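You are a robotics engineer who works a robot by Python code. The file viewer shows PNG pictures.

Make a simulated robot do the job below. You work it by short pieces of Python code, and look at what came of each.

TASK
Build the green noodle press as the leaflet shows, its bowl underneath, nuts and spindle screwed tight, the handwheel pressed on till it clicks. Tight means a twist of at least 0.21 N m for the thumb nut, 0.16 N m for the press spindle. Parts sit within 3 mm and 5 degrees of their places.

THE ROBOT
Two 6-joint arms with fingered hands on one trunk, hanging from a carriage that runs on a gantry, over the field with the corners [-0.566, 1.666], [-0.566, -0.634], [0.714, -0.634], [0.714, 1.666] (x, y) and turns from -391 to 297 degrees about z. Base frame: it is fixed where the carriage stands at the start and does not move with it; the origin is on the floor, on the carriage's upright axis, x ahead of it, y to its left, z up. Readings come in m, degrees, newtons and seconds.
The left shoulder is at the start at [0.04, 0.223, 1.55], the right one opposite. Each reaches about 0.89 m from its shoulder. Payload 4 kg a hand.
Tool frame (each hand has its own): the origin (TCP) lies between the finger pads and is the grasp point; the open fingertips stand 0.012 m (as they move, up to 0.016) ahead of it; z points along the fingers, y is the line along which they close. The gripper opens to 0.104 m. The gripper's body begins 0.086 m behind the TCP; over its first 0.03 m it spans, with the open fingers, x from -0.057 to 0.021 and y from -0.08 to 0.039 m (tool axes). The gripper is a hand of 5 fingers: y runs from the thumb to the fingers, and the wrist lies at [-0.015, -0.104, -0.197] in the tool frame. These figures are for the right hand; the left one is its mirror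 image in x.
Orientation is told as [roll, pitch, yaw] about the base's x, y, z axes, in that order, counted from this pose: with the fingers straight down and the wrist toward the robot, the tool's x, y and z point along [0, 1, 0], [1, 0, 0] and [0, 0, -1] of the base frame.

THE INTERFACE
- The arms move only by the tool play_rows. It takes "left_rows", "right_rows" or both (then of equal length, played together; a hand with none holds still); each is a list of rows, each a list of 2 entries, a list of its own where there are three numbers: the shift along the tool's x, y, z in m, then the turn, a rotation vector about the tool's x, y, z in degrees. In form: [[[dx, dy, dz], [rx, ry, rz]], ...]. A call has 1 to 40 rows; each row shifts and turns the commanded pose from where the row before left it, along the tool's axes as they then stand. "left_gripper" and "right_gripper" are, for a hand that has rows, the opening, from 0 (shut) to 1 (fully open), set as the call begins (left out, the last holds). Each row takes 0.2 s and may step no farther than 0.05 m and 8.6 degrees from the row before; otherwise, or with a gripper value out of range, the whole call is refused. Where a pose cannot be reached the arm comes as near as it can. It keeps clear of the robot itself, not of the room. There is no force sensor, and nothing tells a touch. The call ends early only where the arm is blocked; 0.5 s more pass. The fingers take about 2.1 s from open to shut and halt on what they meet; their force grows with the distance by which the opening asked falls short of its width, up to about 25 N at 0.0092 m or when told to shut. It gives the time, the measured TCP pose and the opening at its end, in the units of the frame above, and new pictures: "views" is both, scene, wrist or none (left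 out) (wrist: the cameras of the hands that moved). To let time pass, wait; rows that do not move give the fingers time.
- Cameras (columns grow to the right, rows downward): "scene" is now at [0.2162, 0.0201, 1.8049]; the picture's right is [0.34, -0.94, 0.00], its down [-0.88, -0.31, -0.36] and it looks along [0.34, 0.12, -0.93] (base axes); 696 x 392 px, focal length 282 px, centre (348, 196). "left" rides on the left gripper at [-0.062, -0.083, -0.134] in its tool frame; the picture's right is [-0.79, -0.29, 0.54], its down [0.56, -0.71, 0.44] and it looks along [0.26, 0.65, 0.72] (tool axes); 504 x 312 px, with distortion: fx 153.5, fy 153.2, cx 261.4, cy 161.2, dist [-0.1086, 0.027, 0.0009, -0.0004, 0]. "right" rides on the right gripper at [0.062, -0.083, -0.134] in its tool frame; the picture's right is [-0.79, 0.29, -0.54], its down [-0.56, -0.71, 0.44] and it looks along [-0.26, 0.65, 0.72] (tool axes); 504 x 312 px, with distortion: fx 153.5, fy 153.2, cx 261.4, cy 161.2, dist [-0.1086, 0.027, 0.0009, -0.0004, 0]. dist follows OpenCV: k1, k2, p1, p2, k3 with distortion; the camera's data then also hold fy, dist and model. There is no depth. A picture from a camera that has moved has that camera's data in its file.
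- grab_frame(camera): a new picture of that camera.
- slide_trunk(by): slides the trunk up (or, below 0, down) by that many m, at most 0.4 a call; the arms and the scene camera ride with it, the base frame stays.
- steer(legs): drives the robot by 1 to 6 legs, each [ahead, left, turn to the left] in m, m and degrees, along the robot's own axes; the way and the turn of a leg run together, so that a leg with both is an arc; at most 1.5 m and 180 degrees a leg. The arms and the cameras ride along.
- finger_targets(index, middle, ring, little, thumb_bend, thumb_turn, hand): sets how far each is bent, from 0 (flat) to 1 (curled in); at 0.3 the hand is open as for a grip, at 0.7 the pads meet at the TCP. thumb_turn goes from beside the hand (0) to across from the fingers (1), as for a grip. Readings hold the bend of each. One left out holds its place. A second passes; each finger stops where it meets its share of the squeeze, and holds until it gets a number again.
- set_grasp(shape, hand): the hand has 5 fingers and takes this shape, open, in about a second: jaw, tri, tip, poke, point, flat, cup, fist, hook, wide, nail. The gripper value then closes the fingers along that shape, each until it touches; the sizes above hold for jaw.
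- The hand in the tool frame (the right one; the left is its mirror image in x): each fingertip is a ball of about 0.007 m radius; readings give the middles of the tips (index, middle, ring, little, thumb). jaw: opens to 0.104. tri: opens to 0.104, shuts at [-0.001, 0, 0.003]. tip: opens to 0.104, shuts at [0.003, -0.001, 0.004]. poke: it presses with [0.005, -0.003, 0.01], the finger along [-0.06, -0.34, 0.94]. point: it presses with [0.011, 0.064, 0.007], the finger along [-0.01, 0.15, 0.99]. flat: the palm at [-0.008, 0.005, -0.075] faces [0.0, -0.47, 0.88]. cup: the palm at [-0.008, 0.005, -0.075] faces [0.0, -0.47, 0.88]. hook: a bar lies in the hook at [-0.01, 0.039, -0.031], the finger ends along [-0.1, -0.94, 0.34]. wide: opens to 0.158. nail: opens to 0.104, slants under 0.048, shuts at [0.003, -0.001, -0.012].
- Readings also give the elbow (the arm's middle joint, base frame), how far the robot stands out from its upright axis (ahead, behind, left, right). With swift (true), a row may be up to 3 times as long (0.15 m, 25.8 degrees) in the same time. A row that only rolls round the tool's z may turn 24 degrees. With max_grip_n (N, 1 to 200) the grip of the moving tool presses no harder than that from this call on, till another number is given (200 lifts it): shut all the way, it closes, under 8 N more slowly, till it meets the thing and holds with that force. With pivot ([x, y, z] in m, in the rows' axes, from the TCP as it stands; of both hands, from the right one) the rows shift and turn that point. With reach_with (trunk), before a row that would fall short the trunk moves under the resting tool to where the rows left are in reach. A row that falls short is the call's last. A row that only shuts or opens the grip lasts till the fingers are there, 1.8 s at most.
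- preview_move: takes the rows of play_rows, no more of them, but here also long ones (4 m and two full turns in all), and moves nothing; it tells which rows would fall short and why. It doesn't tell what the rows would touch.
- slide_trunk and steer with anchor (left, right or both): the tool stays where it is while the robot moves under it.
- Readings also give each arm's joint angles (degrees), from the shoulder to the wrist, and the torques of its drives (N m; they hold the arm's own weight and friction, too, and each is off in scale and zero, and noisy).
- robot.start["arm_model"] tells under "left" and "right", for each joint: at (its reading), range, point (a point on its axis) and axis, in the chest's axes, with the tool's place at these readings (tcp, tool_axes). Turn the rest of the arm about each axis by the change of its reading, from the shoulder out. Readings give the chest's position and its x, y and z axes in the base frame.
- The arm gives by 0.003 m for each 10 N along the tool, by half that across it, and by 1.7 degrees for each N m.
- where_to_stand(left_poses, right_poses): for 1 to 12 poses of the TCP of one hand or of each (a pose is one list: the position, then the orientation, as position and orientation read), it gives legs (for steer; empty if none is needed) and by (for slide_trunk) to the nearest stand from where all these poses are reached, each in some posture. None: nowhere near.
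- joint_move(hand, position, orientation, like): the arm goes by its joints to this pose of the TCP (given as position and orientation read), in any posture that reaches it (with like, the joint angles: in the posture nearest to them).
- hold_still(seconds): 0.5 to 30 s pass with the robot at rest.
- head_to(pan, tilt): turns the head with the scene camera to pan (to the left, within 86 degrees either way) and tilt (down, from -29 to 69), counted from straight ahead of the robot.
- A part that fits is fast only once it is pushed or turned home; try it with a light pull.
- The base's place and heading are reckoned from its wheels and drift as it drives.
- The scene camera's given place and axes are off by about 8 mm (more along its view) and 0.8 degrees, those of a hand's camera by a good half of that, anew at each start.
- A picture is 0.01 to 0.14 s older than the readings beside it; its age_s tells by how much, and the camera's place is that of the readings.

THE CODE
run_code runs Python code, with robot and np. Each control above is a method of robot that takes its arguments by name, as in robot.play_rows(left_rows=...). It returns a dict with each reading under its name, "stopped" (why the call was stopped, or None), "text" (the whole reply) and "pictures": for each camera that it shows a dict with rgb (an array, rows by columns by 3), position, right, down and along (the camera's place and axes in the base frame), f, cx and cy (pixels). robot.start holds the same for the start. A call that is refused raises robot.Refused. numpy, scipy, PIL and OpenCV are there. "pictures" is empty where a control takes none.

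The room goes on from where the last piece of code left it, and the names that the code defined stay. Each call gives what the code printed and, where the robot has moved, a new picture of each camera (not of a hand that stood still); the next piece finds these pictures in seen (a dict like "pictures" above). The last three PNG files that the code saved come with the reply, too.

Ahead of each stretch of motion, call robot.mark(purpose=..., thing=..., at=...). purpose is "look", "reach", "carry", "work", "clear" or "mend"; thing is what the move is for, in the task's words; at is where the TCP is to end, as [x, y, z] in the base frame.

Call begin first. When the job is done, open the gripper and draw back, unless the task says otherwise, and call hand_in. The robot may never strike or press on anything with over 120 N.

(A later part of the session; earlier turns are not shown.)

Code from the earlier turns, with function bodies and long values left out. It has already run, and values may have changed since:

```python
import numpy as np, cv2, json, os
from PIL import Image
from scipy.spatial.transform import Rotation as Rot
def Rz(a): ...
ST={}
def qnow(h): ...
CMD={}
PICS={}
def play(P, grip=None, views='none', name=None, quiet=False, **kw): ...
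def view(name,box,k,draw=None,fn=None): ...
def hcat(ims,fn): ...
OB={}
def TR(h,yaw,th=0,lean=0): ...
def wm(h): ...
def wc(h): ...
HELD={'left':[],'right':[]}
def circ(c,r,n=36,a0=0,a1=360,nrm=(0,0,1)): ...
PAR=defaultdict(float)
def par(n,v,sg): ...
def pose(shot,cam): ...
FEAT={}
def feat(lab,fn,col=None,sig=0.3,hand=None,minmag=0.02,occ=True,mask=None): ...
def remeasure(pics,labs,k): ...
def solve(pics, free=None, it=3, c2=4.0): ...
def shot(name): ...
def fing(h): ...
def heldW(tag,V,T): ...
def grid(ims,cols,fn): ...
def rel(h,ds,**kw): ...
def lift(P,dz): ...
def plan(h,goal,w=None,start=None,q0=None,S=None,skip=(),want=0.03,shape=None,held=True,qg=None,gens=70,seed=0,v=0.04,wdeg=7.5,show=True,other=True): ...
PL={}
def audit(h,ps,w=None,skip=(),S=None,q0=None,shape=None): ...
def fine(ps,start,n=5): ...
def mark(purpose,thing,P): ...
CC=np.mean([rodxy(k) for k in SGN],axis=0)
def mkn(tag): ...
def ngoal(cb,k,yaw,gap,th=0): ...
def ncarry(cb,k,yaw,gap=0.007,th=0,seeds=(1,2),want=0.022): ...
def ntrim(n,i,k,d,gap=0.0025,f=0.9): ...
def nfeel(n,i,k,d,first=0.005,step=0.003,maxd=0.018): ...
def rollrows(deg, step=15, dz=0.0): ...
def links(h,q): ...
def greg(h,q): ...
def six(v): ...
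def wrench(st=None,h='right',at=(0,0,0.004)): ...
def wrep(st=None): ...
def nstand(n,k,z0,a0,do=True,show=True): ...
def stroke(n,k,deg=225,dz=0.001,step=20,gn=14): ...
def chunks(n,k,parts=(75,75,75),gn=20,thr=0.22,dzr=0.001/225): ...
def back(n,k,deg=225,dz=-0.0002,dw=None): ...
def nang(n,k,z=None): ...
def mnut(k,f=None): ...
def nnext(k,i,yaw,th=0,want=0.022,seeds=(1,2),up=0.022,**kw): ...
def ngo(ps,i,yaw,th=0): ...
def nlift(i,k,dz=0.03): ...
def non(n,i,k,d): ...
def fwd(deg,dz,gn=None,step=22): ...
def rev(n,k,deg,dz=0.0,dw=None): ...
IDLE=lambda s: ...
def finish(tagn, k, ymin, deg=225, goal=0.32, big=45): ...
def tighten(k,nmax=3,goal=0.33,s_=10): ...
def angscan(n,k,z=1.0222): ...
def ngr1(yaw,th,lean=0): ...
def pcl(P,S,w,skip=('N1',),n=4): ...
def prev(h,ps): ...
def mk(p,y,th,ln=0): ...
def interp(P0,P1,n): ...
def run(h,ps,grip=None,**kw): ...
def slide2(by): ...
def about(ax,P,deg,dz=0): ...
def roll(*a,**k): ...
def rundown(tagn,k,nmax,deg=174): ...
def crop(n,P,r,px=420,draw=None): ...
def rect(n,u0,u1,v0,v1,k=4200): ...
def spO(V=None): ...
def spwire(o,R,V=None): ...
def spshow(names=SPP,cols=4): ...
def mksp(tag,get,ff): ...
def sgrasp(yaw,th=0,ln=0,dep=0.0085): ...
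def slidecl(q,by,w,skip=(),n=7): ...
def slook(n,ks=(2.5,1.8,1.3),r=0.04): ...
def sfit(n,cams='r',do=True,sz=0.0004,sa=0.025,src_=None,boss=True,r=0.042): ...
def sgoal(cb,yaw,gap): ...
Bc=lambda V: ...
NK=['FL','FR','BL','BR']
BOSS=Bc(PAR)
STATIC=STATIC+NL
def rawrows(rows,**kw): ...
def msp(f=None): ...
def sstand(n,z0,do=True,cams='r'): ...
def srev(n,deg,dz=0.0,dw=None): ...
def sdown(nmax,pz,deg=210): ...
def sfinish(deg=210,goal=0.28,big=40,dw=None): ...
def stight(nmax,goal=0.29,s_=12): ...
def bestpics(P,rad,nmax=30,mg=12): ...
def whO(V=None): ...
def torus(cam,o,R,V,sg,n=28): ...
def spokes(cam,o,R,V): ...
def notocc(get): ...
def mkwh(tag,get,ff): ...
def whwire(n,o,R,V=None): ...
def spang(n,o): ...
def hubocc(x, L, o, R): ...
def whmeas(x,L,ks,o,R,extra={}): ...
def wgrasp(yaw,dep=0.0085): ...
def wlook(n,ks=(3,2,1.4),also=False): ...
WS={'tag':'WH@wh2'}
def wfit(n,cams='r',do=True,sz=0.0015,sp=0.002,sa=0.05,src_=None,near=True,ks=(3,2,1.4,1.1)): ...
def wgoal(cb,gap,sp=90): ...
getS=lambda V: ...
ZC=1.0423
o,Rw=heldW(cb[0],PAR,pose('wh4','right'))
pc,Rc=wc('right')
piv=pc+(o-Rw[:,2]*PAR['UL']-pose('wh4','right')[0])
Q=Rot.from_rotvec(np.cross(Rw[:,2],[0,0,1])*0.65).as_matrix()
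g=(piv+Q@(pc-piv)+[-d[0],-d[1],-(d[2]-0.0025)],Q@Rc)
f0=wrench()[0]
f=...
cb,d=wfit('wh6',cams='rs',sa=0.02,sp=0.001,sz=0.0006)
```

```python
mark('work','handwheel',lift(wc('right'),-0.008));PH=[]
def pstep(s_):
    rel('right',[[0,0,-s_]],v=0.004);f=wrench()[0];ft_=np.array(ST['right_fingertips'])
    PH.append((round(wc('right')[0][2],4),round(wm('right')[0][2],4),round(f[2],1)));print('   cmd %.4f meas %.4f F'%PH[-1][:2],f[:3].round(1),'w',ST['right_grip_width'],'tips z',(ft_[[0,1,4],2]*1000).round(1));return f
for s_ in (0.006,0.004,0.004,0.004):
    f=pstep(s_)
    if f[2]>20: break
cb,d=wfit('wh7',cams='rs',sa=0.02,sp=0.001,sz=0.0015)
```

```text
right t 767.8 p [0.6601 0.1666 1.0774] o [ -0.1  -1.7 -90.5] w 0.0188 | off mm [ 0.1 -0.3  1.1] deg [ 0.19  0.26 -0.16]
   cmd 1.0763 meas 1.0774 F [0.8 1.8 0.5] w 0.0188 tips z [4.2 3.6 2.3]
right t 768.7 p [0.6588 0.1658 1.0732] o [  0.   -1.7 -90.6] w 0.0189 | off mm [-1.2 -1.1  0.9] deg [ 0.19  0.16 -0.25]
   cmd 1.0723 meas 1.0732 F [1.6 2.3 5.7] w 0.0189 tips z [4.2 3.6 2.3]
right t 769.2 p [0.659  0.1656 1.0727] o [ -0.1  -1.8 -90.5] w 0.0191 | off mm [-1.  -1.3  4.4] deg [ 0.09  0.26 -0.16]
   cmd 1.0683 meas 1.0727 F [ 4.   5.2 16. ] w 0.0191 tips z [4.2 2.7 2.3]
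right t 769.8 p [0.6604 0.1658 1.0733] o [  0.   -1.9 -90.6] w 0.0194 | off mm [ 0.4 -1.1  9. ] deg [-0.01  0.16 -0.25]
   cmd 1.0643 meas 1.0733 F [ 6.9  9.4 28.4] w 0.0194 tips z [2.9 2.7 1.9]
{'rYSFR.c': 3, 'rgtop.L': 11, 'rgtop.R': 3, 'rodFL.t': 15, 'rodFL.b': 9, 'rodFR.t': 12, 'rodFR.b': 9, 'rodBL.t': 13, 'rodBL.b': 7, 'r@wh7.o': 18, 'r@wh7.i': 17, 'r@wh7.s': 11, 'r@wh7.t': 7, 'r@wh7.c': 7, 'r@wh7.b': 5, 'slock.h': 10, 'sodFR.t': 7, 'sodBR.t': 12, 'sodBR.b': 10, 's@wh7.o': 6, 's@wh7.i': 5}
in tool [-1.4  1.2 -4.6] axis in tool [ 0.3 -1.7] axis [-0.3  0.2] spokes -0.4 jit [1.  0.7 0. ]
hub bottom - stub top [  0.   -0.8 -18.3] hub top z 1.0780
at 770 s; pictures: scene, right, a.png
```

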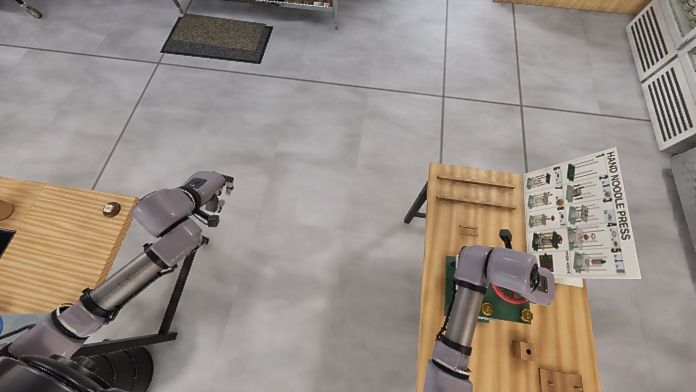

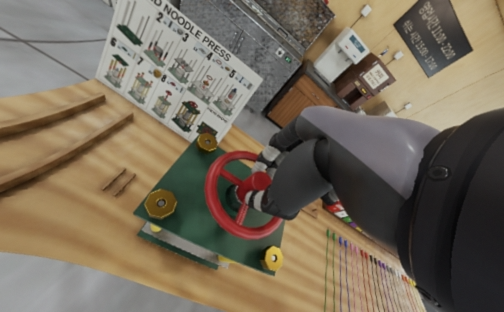

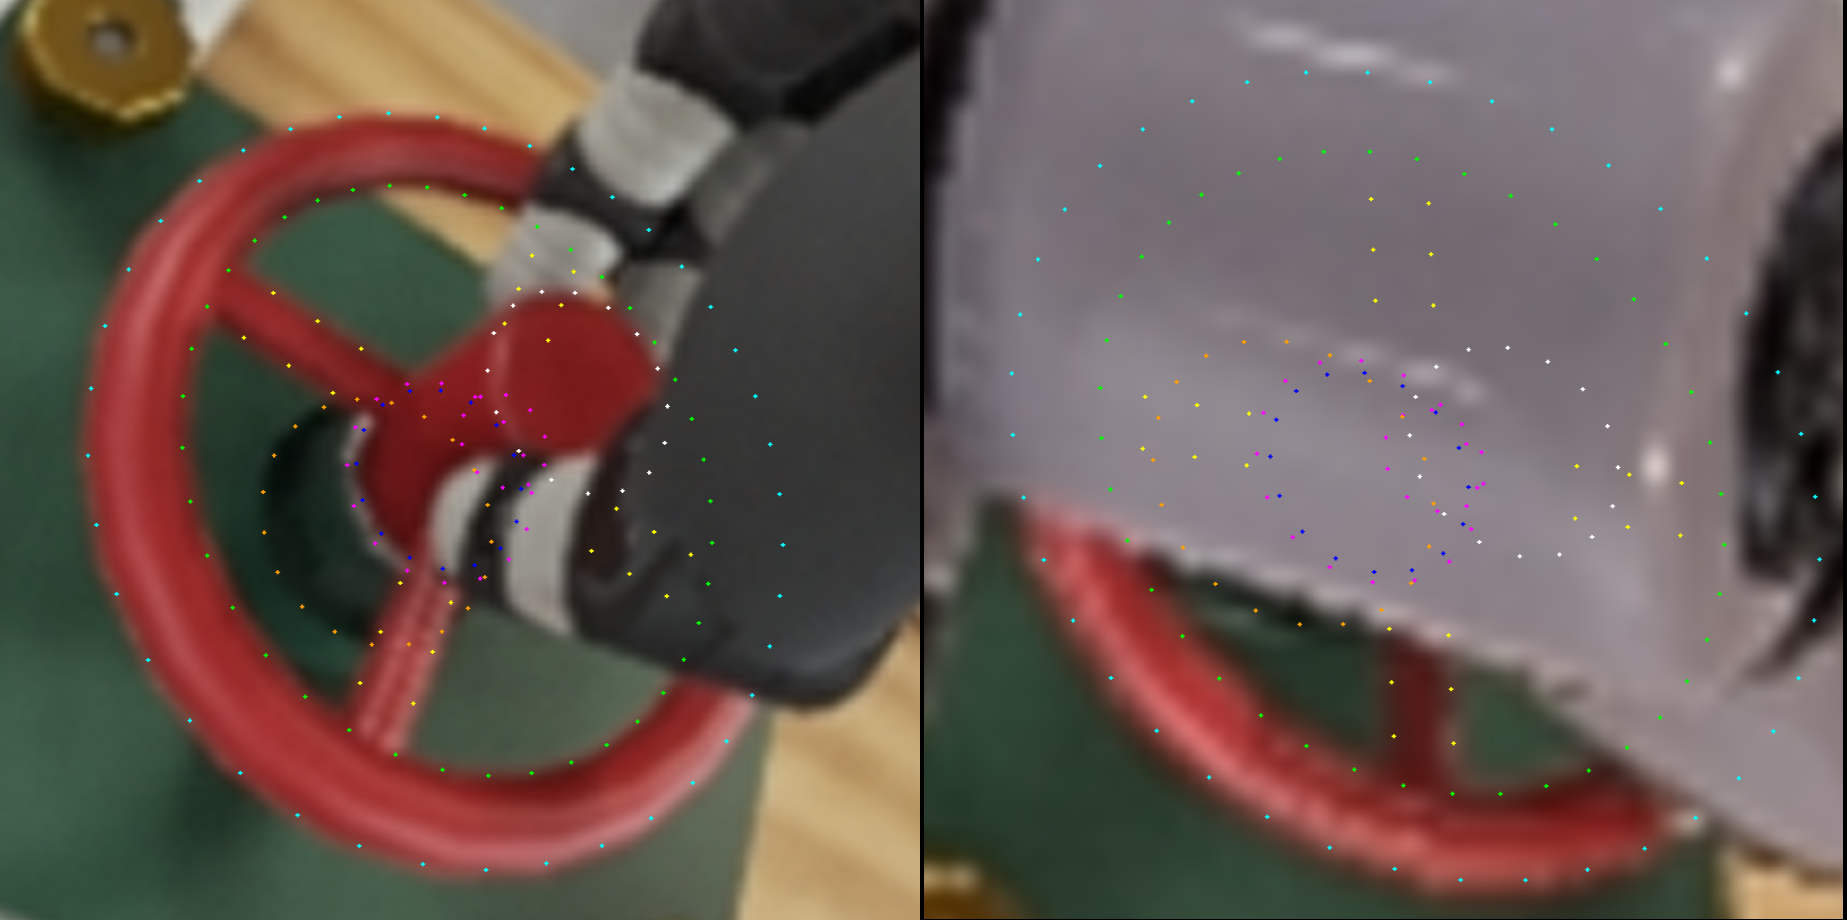

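```python
rel('right',[[0,0,0.0121]],v=0.005);f=wrep();print(wc('right')[0],wm('right')[0]);fing('right')
cb,d=wfit('wh8',cams='rs',sa=0.02,sp=0.001,sz=0.0015)
```

```text
right t 770.8 p [0.6586 0.1668 1.075 ] o [ -0.2  -1.6 -90.4] w 0.0187 | off mm [-1.4 -0.1 -1.4] deg [ 0.29  0.36 -0.06]
hand exerts F [ 0.9 -0.3 -4. ] M [-0.06  0.02 -0.03] | sd [0.8 1.3 1. ] 0.08
[0.6599 0.1662 1.0764] [0.6585 0.1661 1.075 ]
right w 0.0187 bend [0.63, 0.63, 1.0, 1.0, 0.62, 1.0] tips [[7.3, 16.9, 3.6], [-9.8, 15.4, 3.7], [1.0, -17.1, 2.6]]
{'rYSFR.c': 3, 'rgtop.L': 11, 'rodFL.t': 15, 'rodFL.b': 9, 'rodFR.t': 12, 'rodFR.b': 11, 'rodBL.t': 13, 'rodBL.b': 7, 'r@wh8.o': 17, 'r@wh8.i': 17, 'r@wh8.s': 12, 'r@wh8.t': 9, 'r@wh8.c': 7, 'r@wh8.b': 5, 'rgtop.R': 3, 'slock.h': 10, 'sodFR.t': 7, 'sodBR.t': 12, 'sodBR.b': 10, 's@wh8.o': 6, 's@wh8.i': 6}
in tool [-0.9  1.5 -4. ] axis in tool [-0.4 -1.6] axis [0.6 0. ] spokes -1.0 jit [ 1.4  0.  -0.1]
hub bottom - stub top [ -0.3  -0.2 -17.2] hub top z 1.0791
at 771 s; pictures: scene, a.png
```

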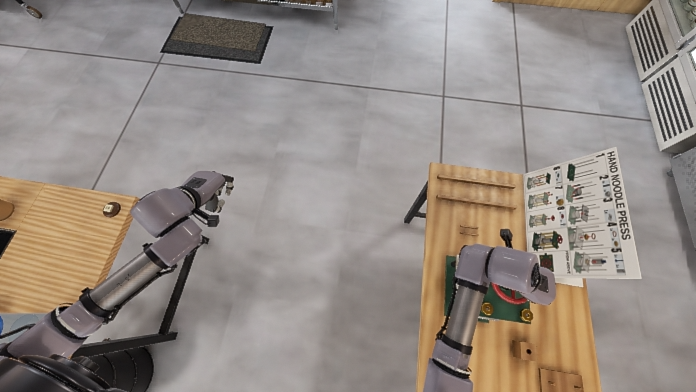

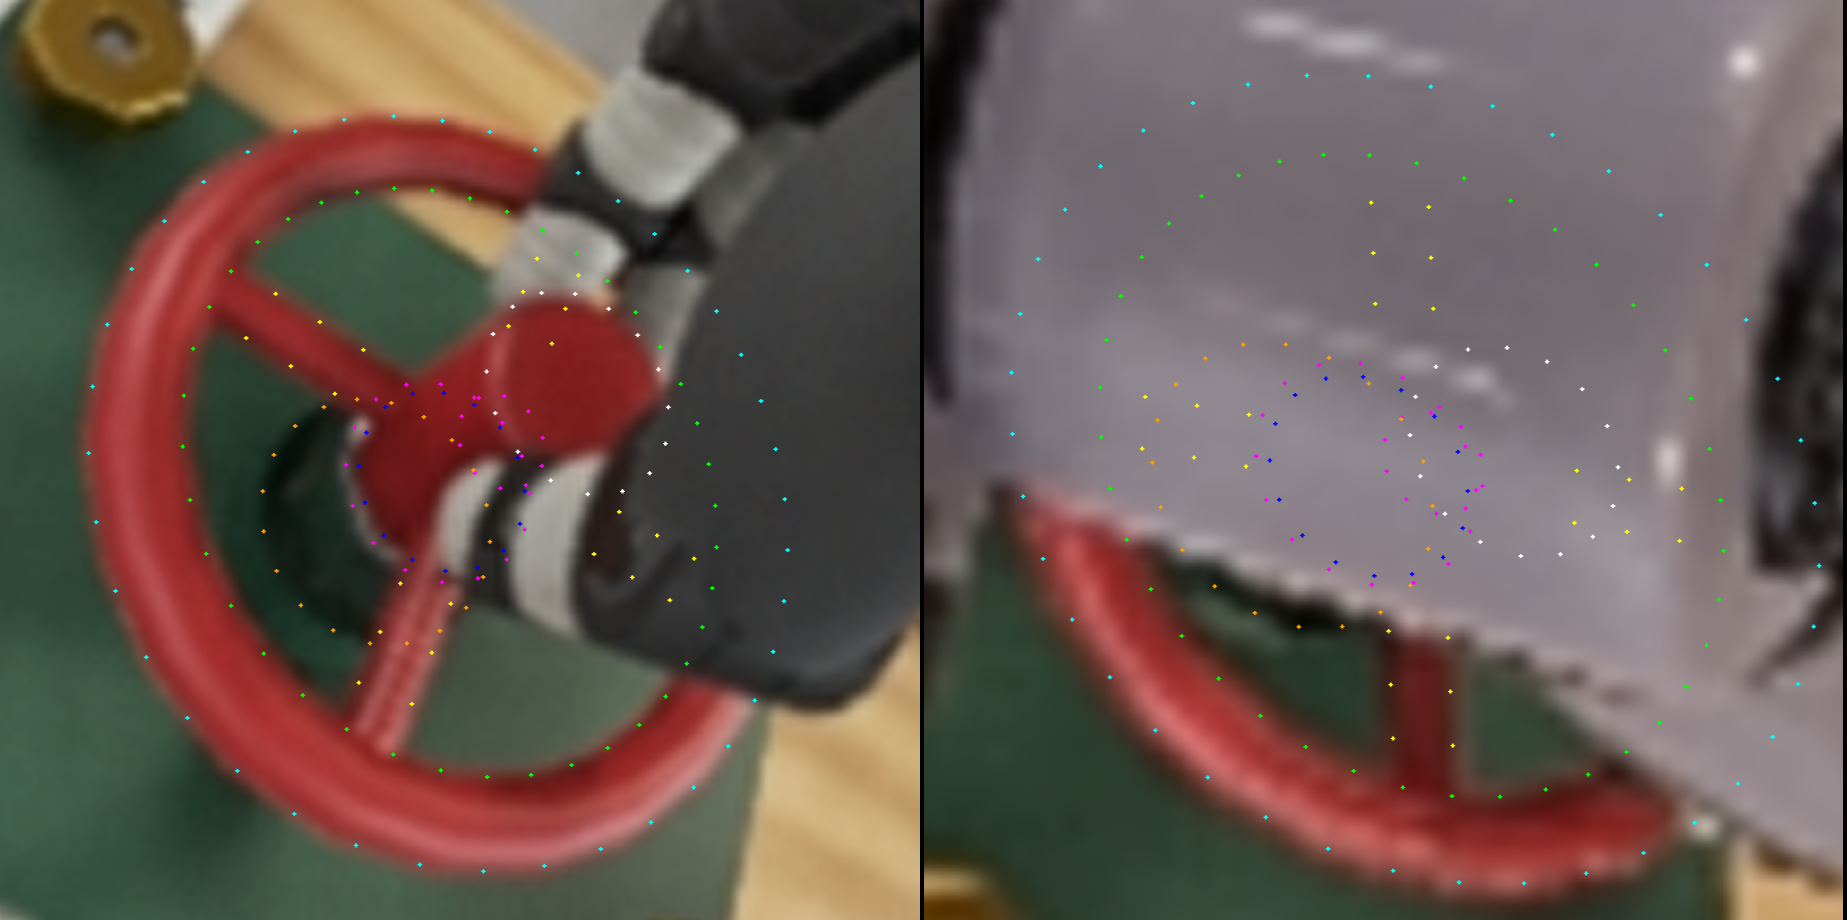

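```python
rel('right',[[0,0,0.002]],v=0.004);f=wrep();print(wc('right')[0],wm('right')[0])
cb,d=wfit('wh9',cams='rs',sa=0.02,sp=0.001,sz=0.0015)
hcat([view(n,(195,150,275,230),8) for n in ('wh7_r','wh8_r','wh9_r')],'b.png')
```

```text
right t 771.3 p [0.6586 0.167  1.0755] o [ -0.3  -1.6 -90.4] w 0.0185 | off mm [-1.4  0.1 -2.9] deg [ 0.29  0.46 -0.06]
hand exerts F [  0.5  -0.5 -11.9] M [ 0.08 -0.04 -0.03] | sd [0.8 1.3 1. ] 0.08
[0.6599 0.1662 1.0784] [0.6585 0.1663 1.0755]
{'rYSFR.c': 3, 'rgtop.L': 11, 'rodFL.t': 15, 'rodFL.b': 9, 'rodFR.t': 12, 'rodFR.b': 10, 'rodBL.t': 13, 'rodBL.b': 7, 'r@wh9.o': 17, 'r@wh9.i': 17, 'r@wh9.s': 12, 'r@wh9.t': 9, 'r@wh9.c': 7, 'r@wh9.b': 5, 'rgtop.R': 3, 'slock.h': 10, 'sodFR.t': 7, 'sodBR.t': 12, 'sodBR.b': 8, 's@wh9.o': 6, 's@wh9.i': 6}
in tool [-0.9  1.6 -3.7] axis in tool [-0.1 -1.8] axis [ 0.3 -0.2] spokes -1.0 jit [ 1.5 -0.1 -0.4]
hub bottom - stub top [ -0.1  -0.2 -17.2] hub top z 1.0791
at 771 s; pictures: scene, a.png, b.png
```

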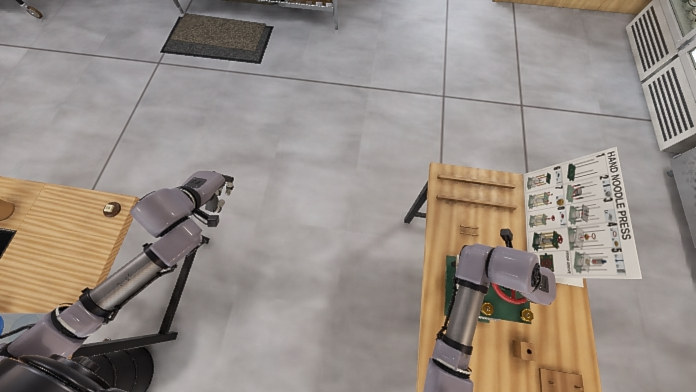

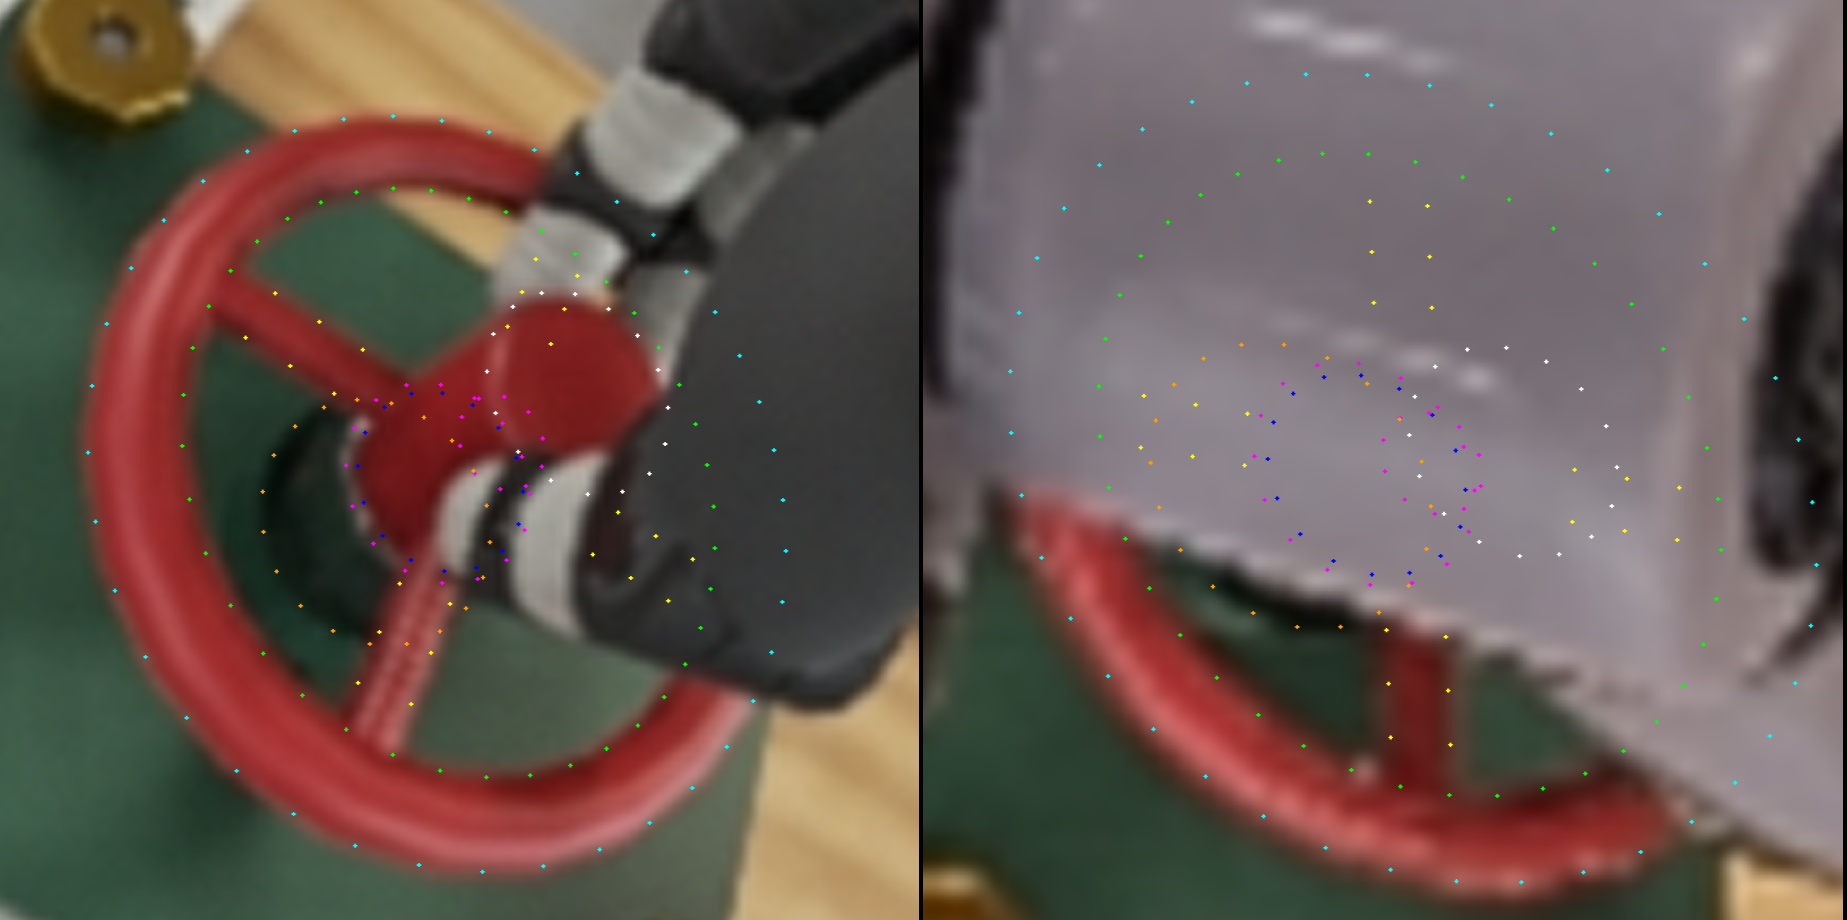

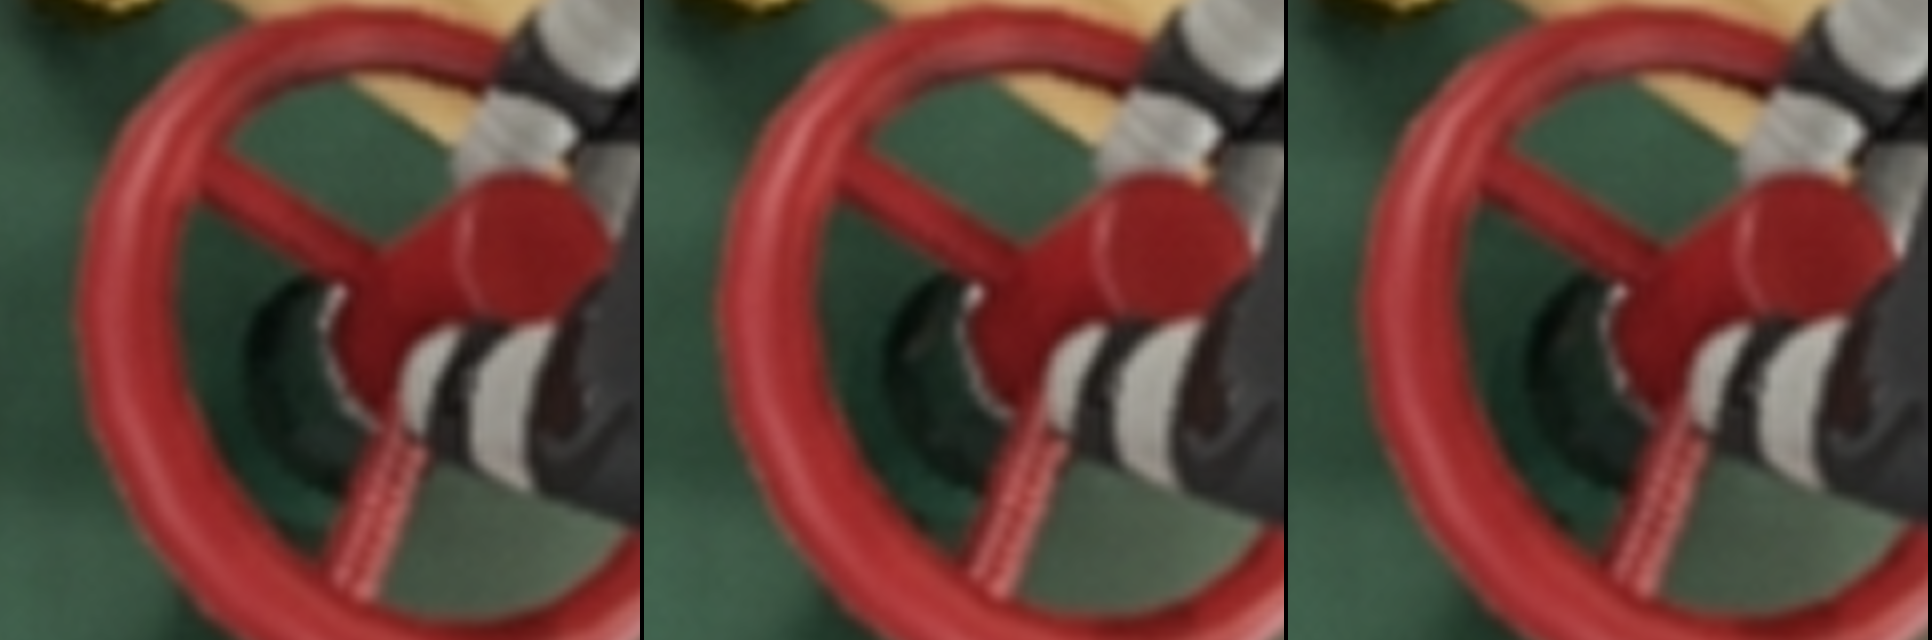

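```python
HELD['right']=[];OB['wheelon']=('c',BOSS[0],BOSS[1],0.054,1.047,1.060);OB['hubon']=('c',BOSS[0],BOSS[1],0.0135,1.042,1.080)
G=(np.array([0.46,0.17,1.06]),TR('right',-5,0,0));A=lift(wc('right'),0.035);c_=[]
for sd in (1,2):
    ps=plan('right',G,w=0.05,start=A,want=0.035,gens=70,seed=sd,v=0.042,wdeg=8);c_.append((len(ps)+PL['right']['lack']*500,ps))
ps=[lift(wc('right'),0.007),lift(wc('right'),0.02),A]+min(c_,key=lambda c:c[0])[1];audit('right',fine(ps,wc('right'),3)[5:],w=0.05)
t_=prev('right',ps)['text'];print(t_[:120]);assert 'every row is in reach' in t_
mark('clear','handwheel',G)
play({'right':[CMD['right']],'left':[CMD['left']]},{'right':0.048/0.104,'left':0.45});fing('right')
run('right',ps);shot('fin1');print(qnow('right'))
Image.fromarray(view('fin1_s',(425,220,575,350),7)).save('a.png')
Image.fromarray(view('fin1_r',(0,0,504,312),3)).save('b.png')
```

```text
right plan rows 13 len 0.21 (direct 0.21) minclear 0.029 lack 0.000 margin 2 q5 -24 q [-64.  54. 122. -15. -24.  62.]
right plan rows 13 len 0.21 (direct 0.21) minclear 0.029 lack 0.000 margin 2 q5 -24 q [-64.  54. 122. -15. -24.  62.]
right rows 43 err 0.0000 margin 2 jump 4 q5 -24 [-64.  54. 122. -15. -24.  62.] [(0.017, 'hubon', 't1'), (0.0273, 'wheelon', 't4'), (0.0358, 'stub', 't1')]
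every row is in reach
right fingertips at the last pose, as now bent (base frame): [[0.477, 0.176, 1.057], [0.475, 0.159
right t 772.8 p [0.659  0.1664 1.0789] o [ -0.1  -1.7 -90.3] w 0.0477 | off mm [-1.  -0.5  0.5] deg [0.19 0.26 0.04]
left t 772.8 p [0.7501 0.94   1.1043] o [ 2.6  0.2 -1.3] w 0.0473 | off mm [1.5 0.7 0. ] deg [0.1 0.1 0.1]
right w 0.0477 bend [0.51, 0.51, 0.96, 0.97, 0.52, 1.0] tips [[8.3, 30.0, 4.2], [-10.1, 30.9, 4.3], [0.1, -32.3, 2.6]]
right t 776.4 p [0.4596 0.17   1.0623] o [-0.2  0.1 -4.9] w 0.0481 | off mm [-0.5 -0.6  2.3] deg [-0.19  0.12  0.07]
[-63.5  53.5 123.  -14.6 -24.7  61. ]
at 776 s; pictures: scene, right, left, a.png, b.png
```

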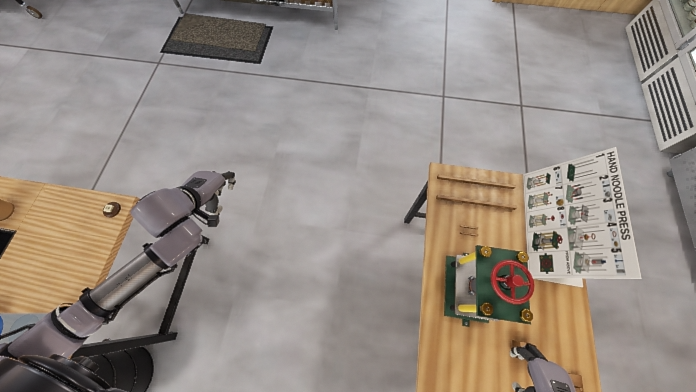

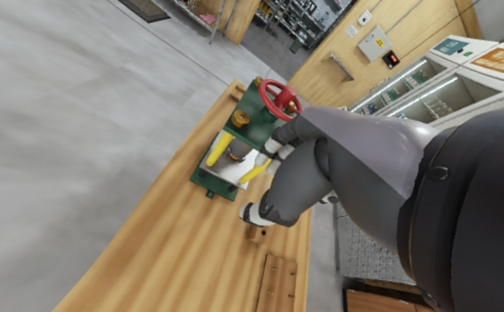

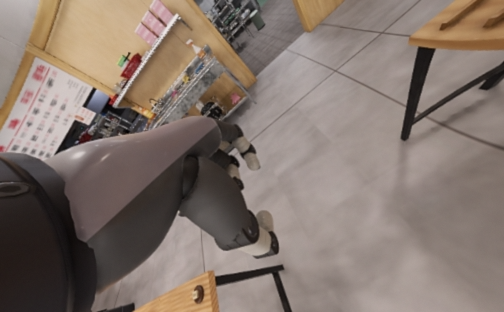

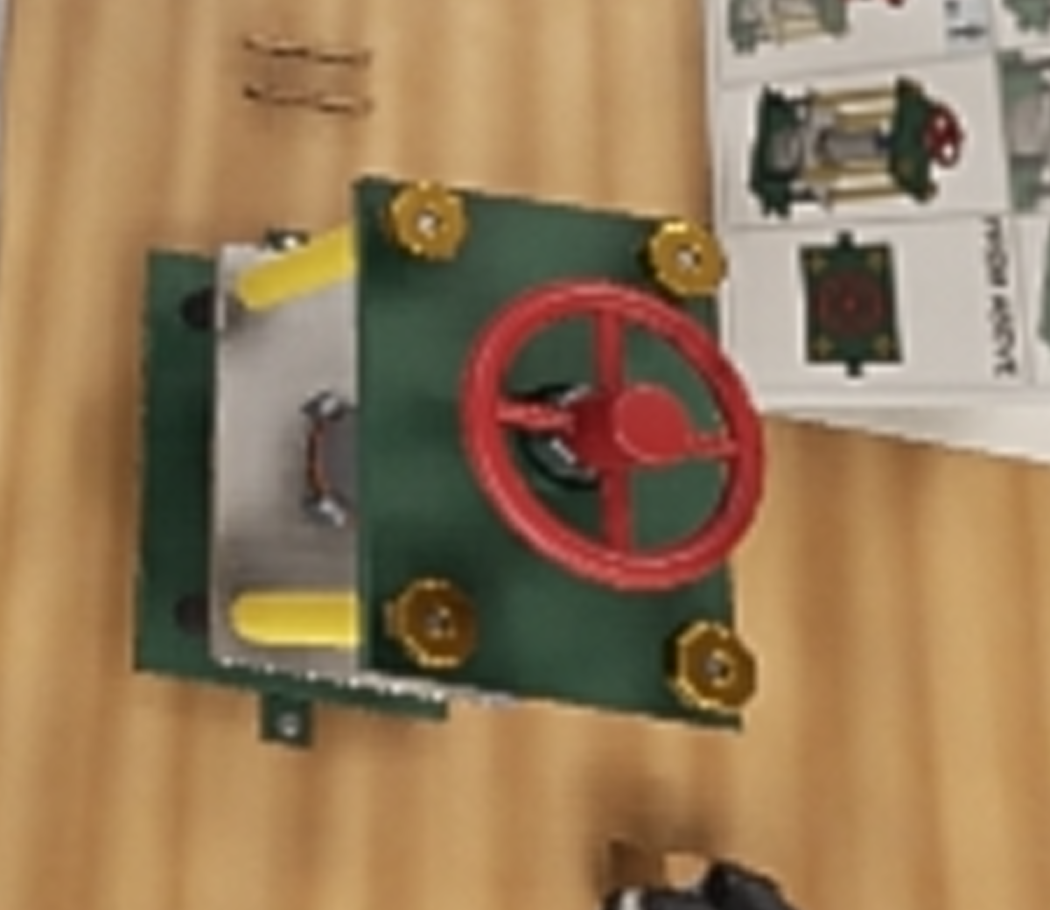

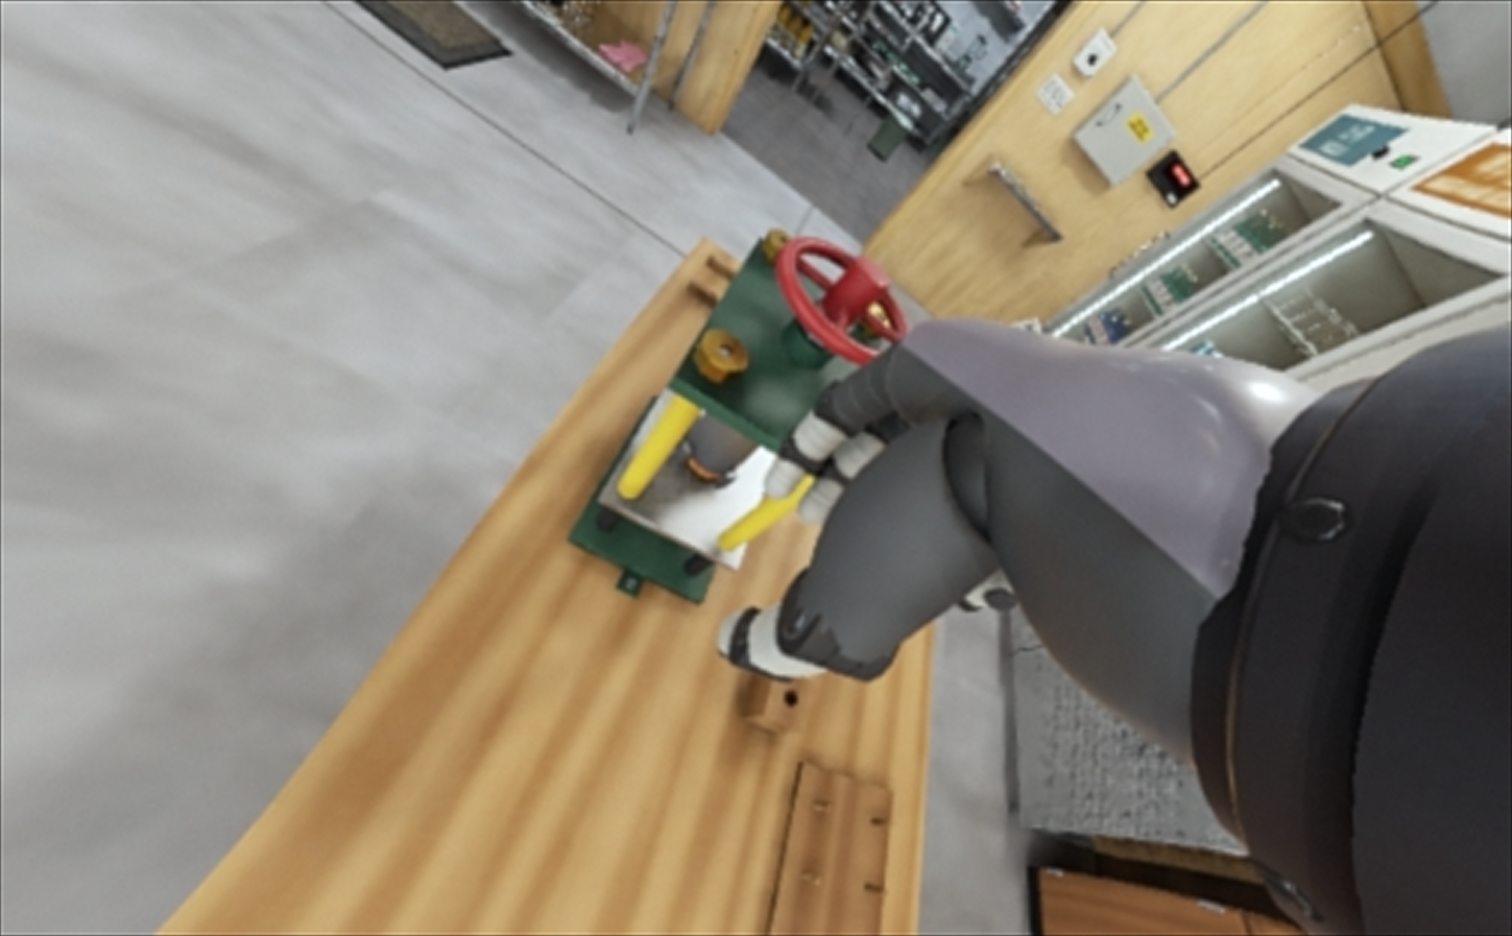

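```python
for k,v,s_ in (('Vx',BOSS[0],0.003),('Vy',BOSS[1],0.003),('Vz',1.079,0.003),('Va',0.0,0.2),('Vtx',0,0.05),('Vty',0,0.05)): par(k,v,s_)
getV=lambda V:(np.array([V['Vx'],V['Vy'],V['Vz']]),Rot.from_rotvec([V['Vtx'],V['Vty'],0]).as_matrix()@Rz(np.degrees(V['Va'])))
VL=mkwh('wheelon+hubon',getV,feat);pics=['fin1_s','fin1_r']
for ks in (2,1.5,1.1):
    for x in pics: PICS[x]['obs']=None;remeasure([x],STATIC,ks);whmeas(x,VL,ks,*getV(PAR))
    solve(pics,lambda k_:k_ in('Vx','Vy','Vz','Va','Vtx','Vty','nFLz','nFRz','nBLz','nBRz') or k_.startswith('j:fin1:'),it=3)
print('wheel off mm',((getV(PAR)[0]-np.r_[CC[:2],ZC+PAR['UL']])*1000).round(1),'tilt',np.degrees([PAR['Vtx'],PAR['Vty']]).round(1),'spokes',round(np.degrees(PAR['Va']),1))
print('nut tops',{k:round(PAR['n%sz'%k],4) for k in NK})
def ring(r,z,col): return (circ(np.r_[CC[:2],z],r,48)[0],col)
dr=[ring(0.055,0.8047,(255,0,0)),ring(0.0295,0.8378,(0,255,255)),ring(0.0296,0.88,(0,255,0))]
print(PAR['Wr'],PAR['Wz'],[k for k in FEAT if k.lower().startswith(('bowl','hw','w'))][:12])
ims=[crop(n,np.r_[CC[:2],z],r,620,dr) for n,z,r in (('n1a2_r',0.79,0.06),('n1b_r',0.79,0.06),('n1c_r',0.80,0.06),('sp1_r',0.86,0.045),('sp2_r',0.85,0.045),('fin1_r',0.86,0.06))]
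grid(ims,3,'a.png')
```

```text
wheel off mm [-0.8 -0.6  0.6] tilt [ 0.2 -0.4] spokes -0.4
nut tops {'FL': np.float64(1.0226), 'FR': np.float64(1.0223), 'BL': np.float64(1.0234), 'BR': np.float64(1.0226)}
0.0546 0.9468336803595466 ['bowl.o', 'HW.o', 'wheel.o', 'wheel.i', 'wheel.s', 'wheel.t', 'wheel.c', 'wheel.b', 'WH@wh3.o', 'WH@wh3.i', 'WH@wh3.s', 'WH@wh3.t']
at 776 s; pictures: a.png
```

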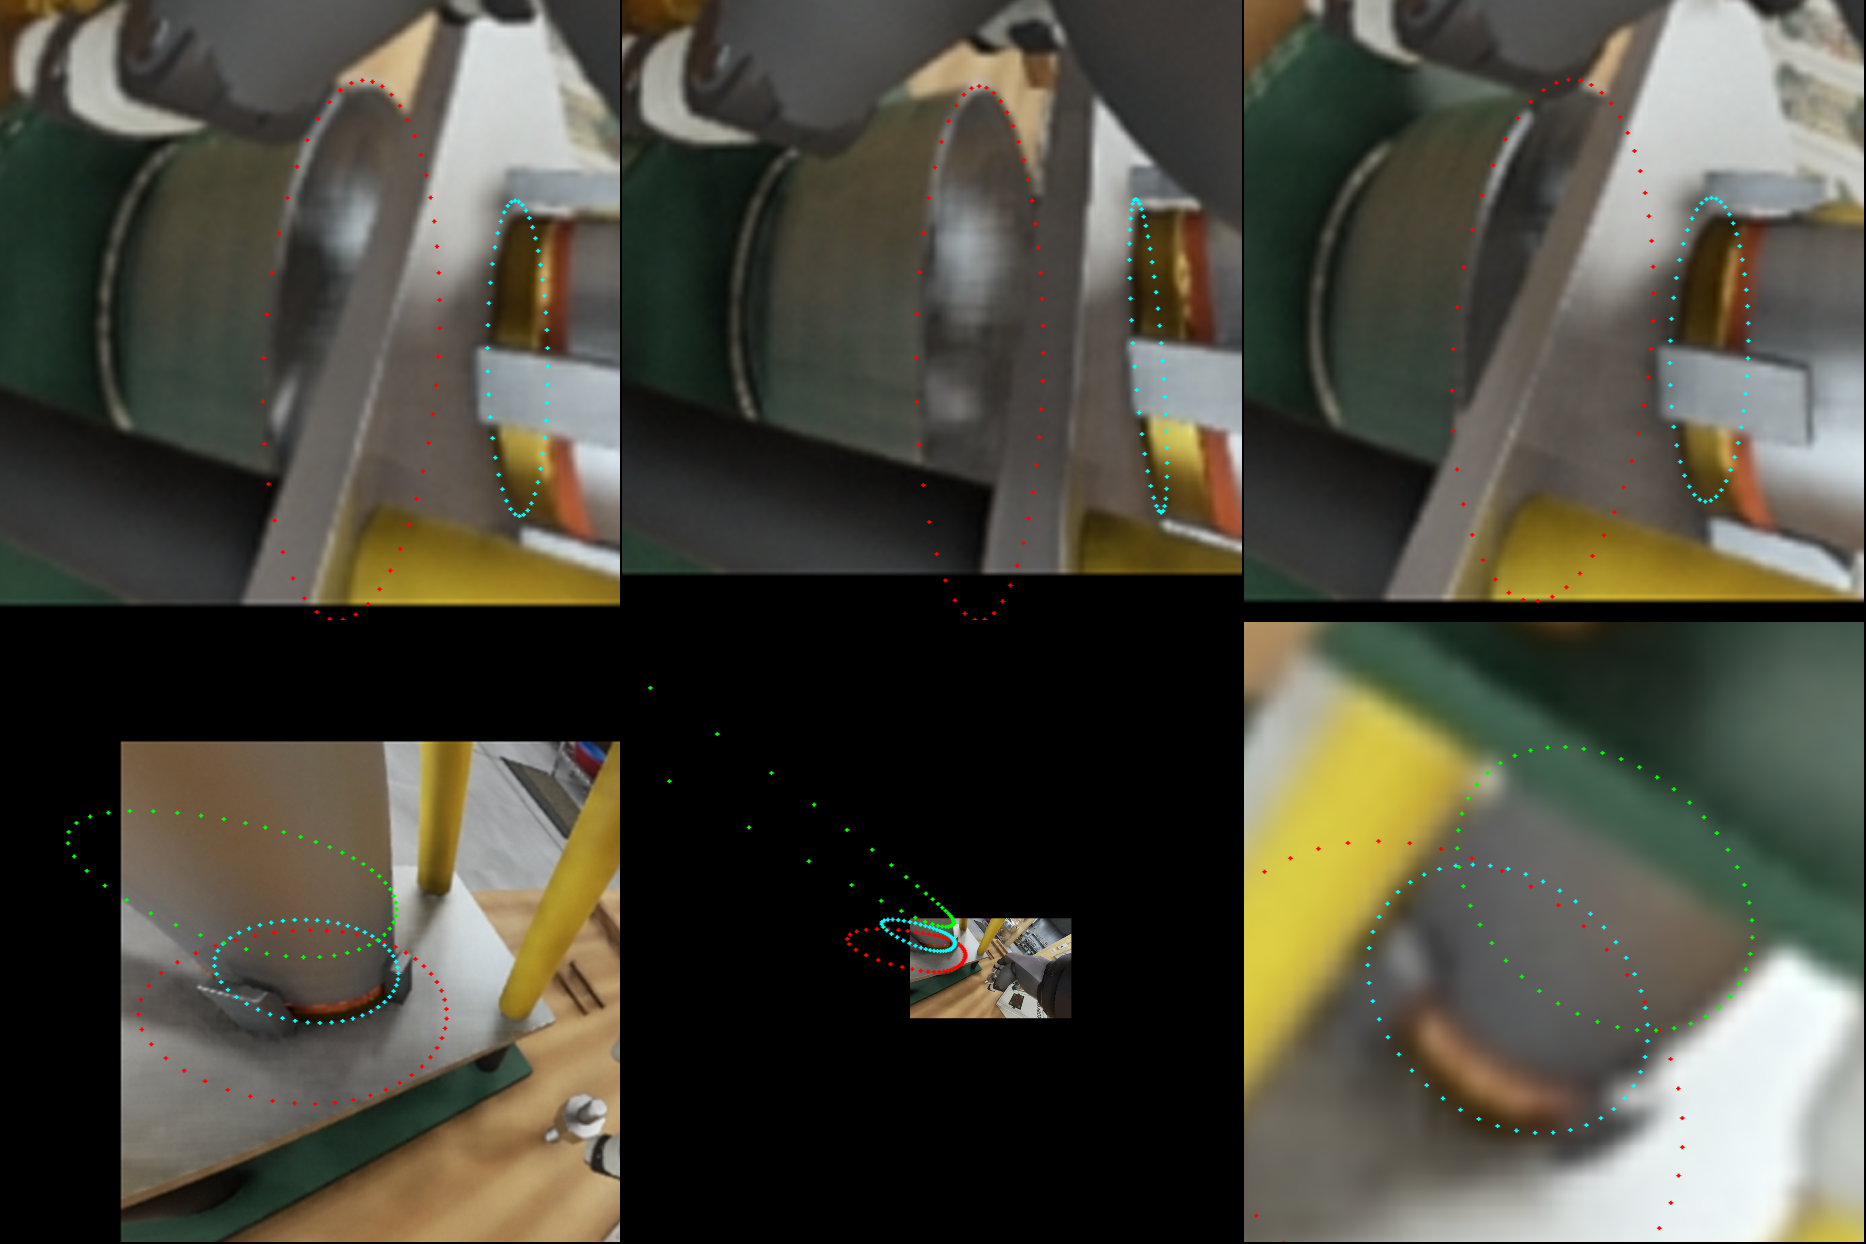

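Request:
hand_in()

```text
Handed in.
```

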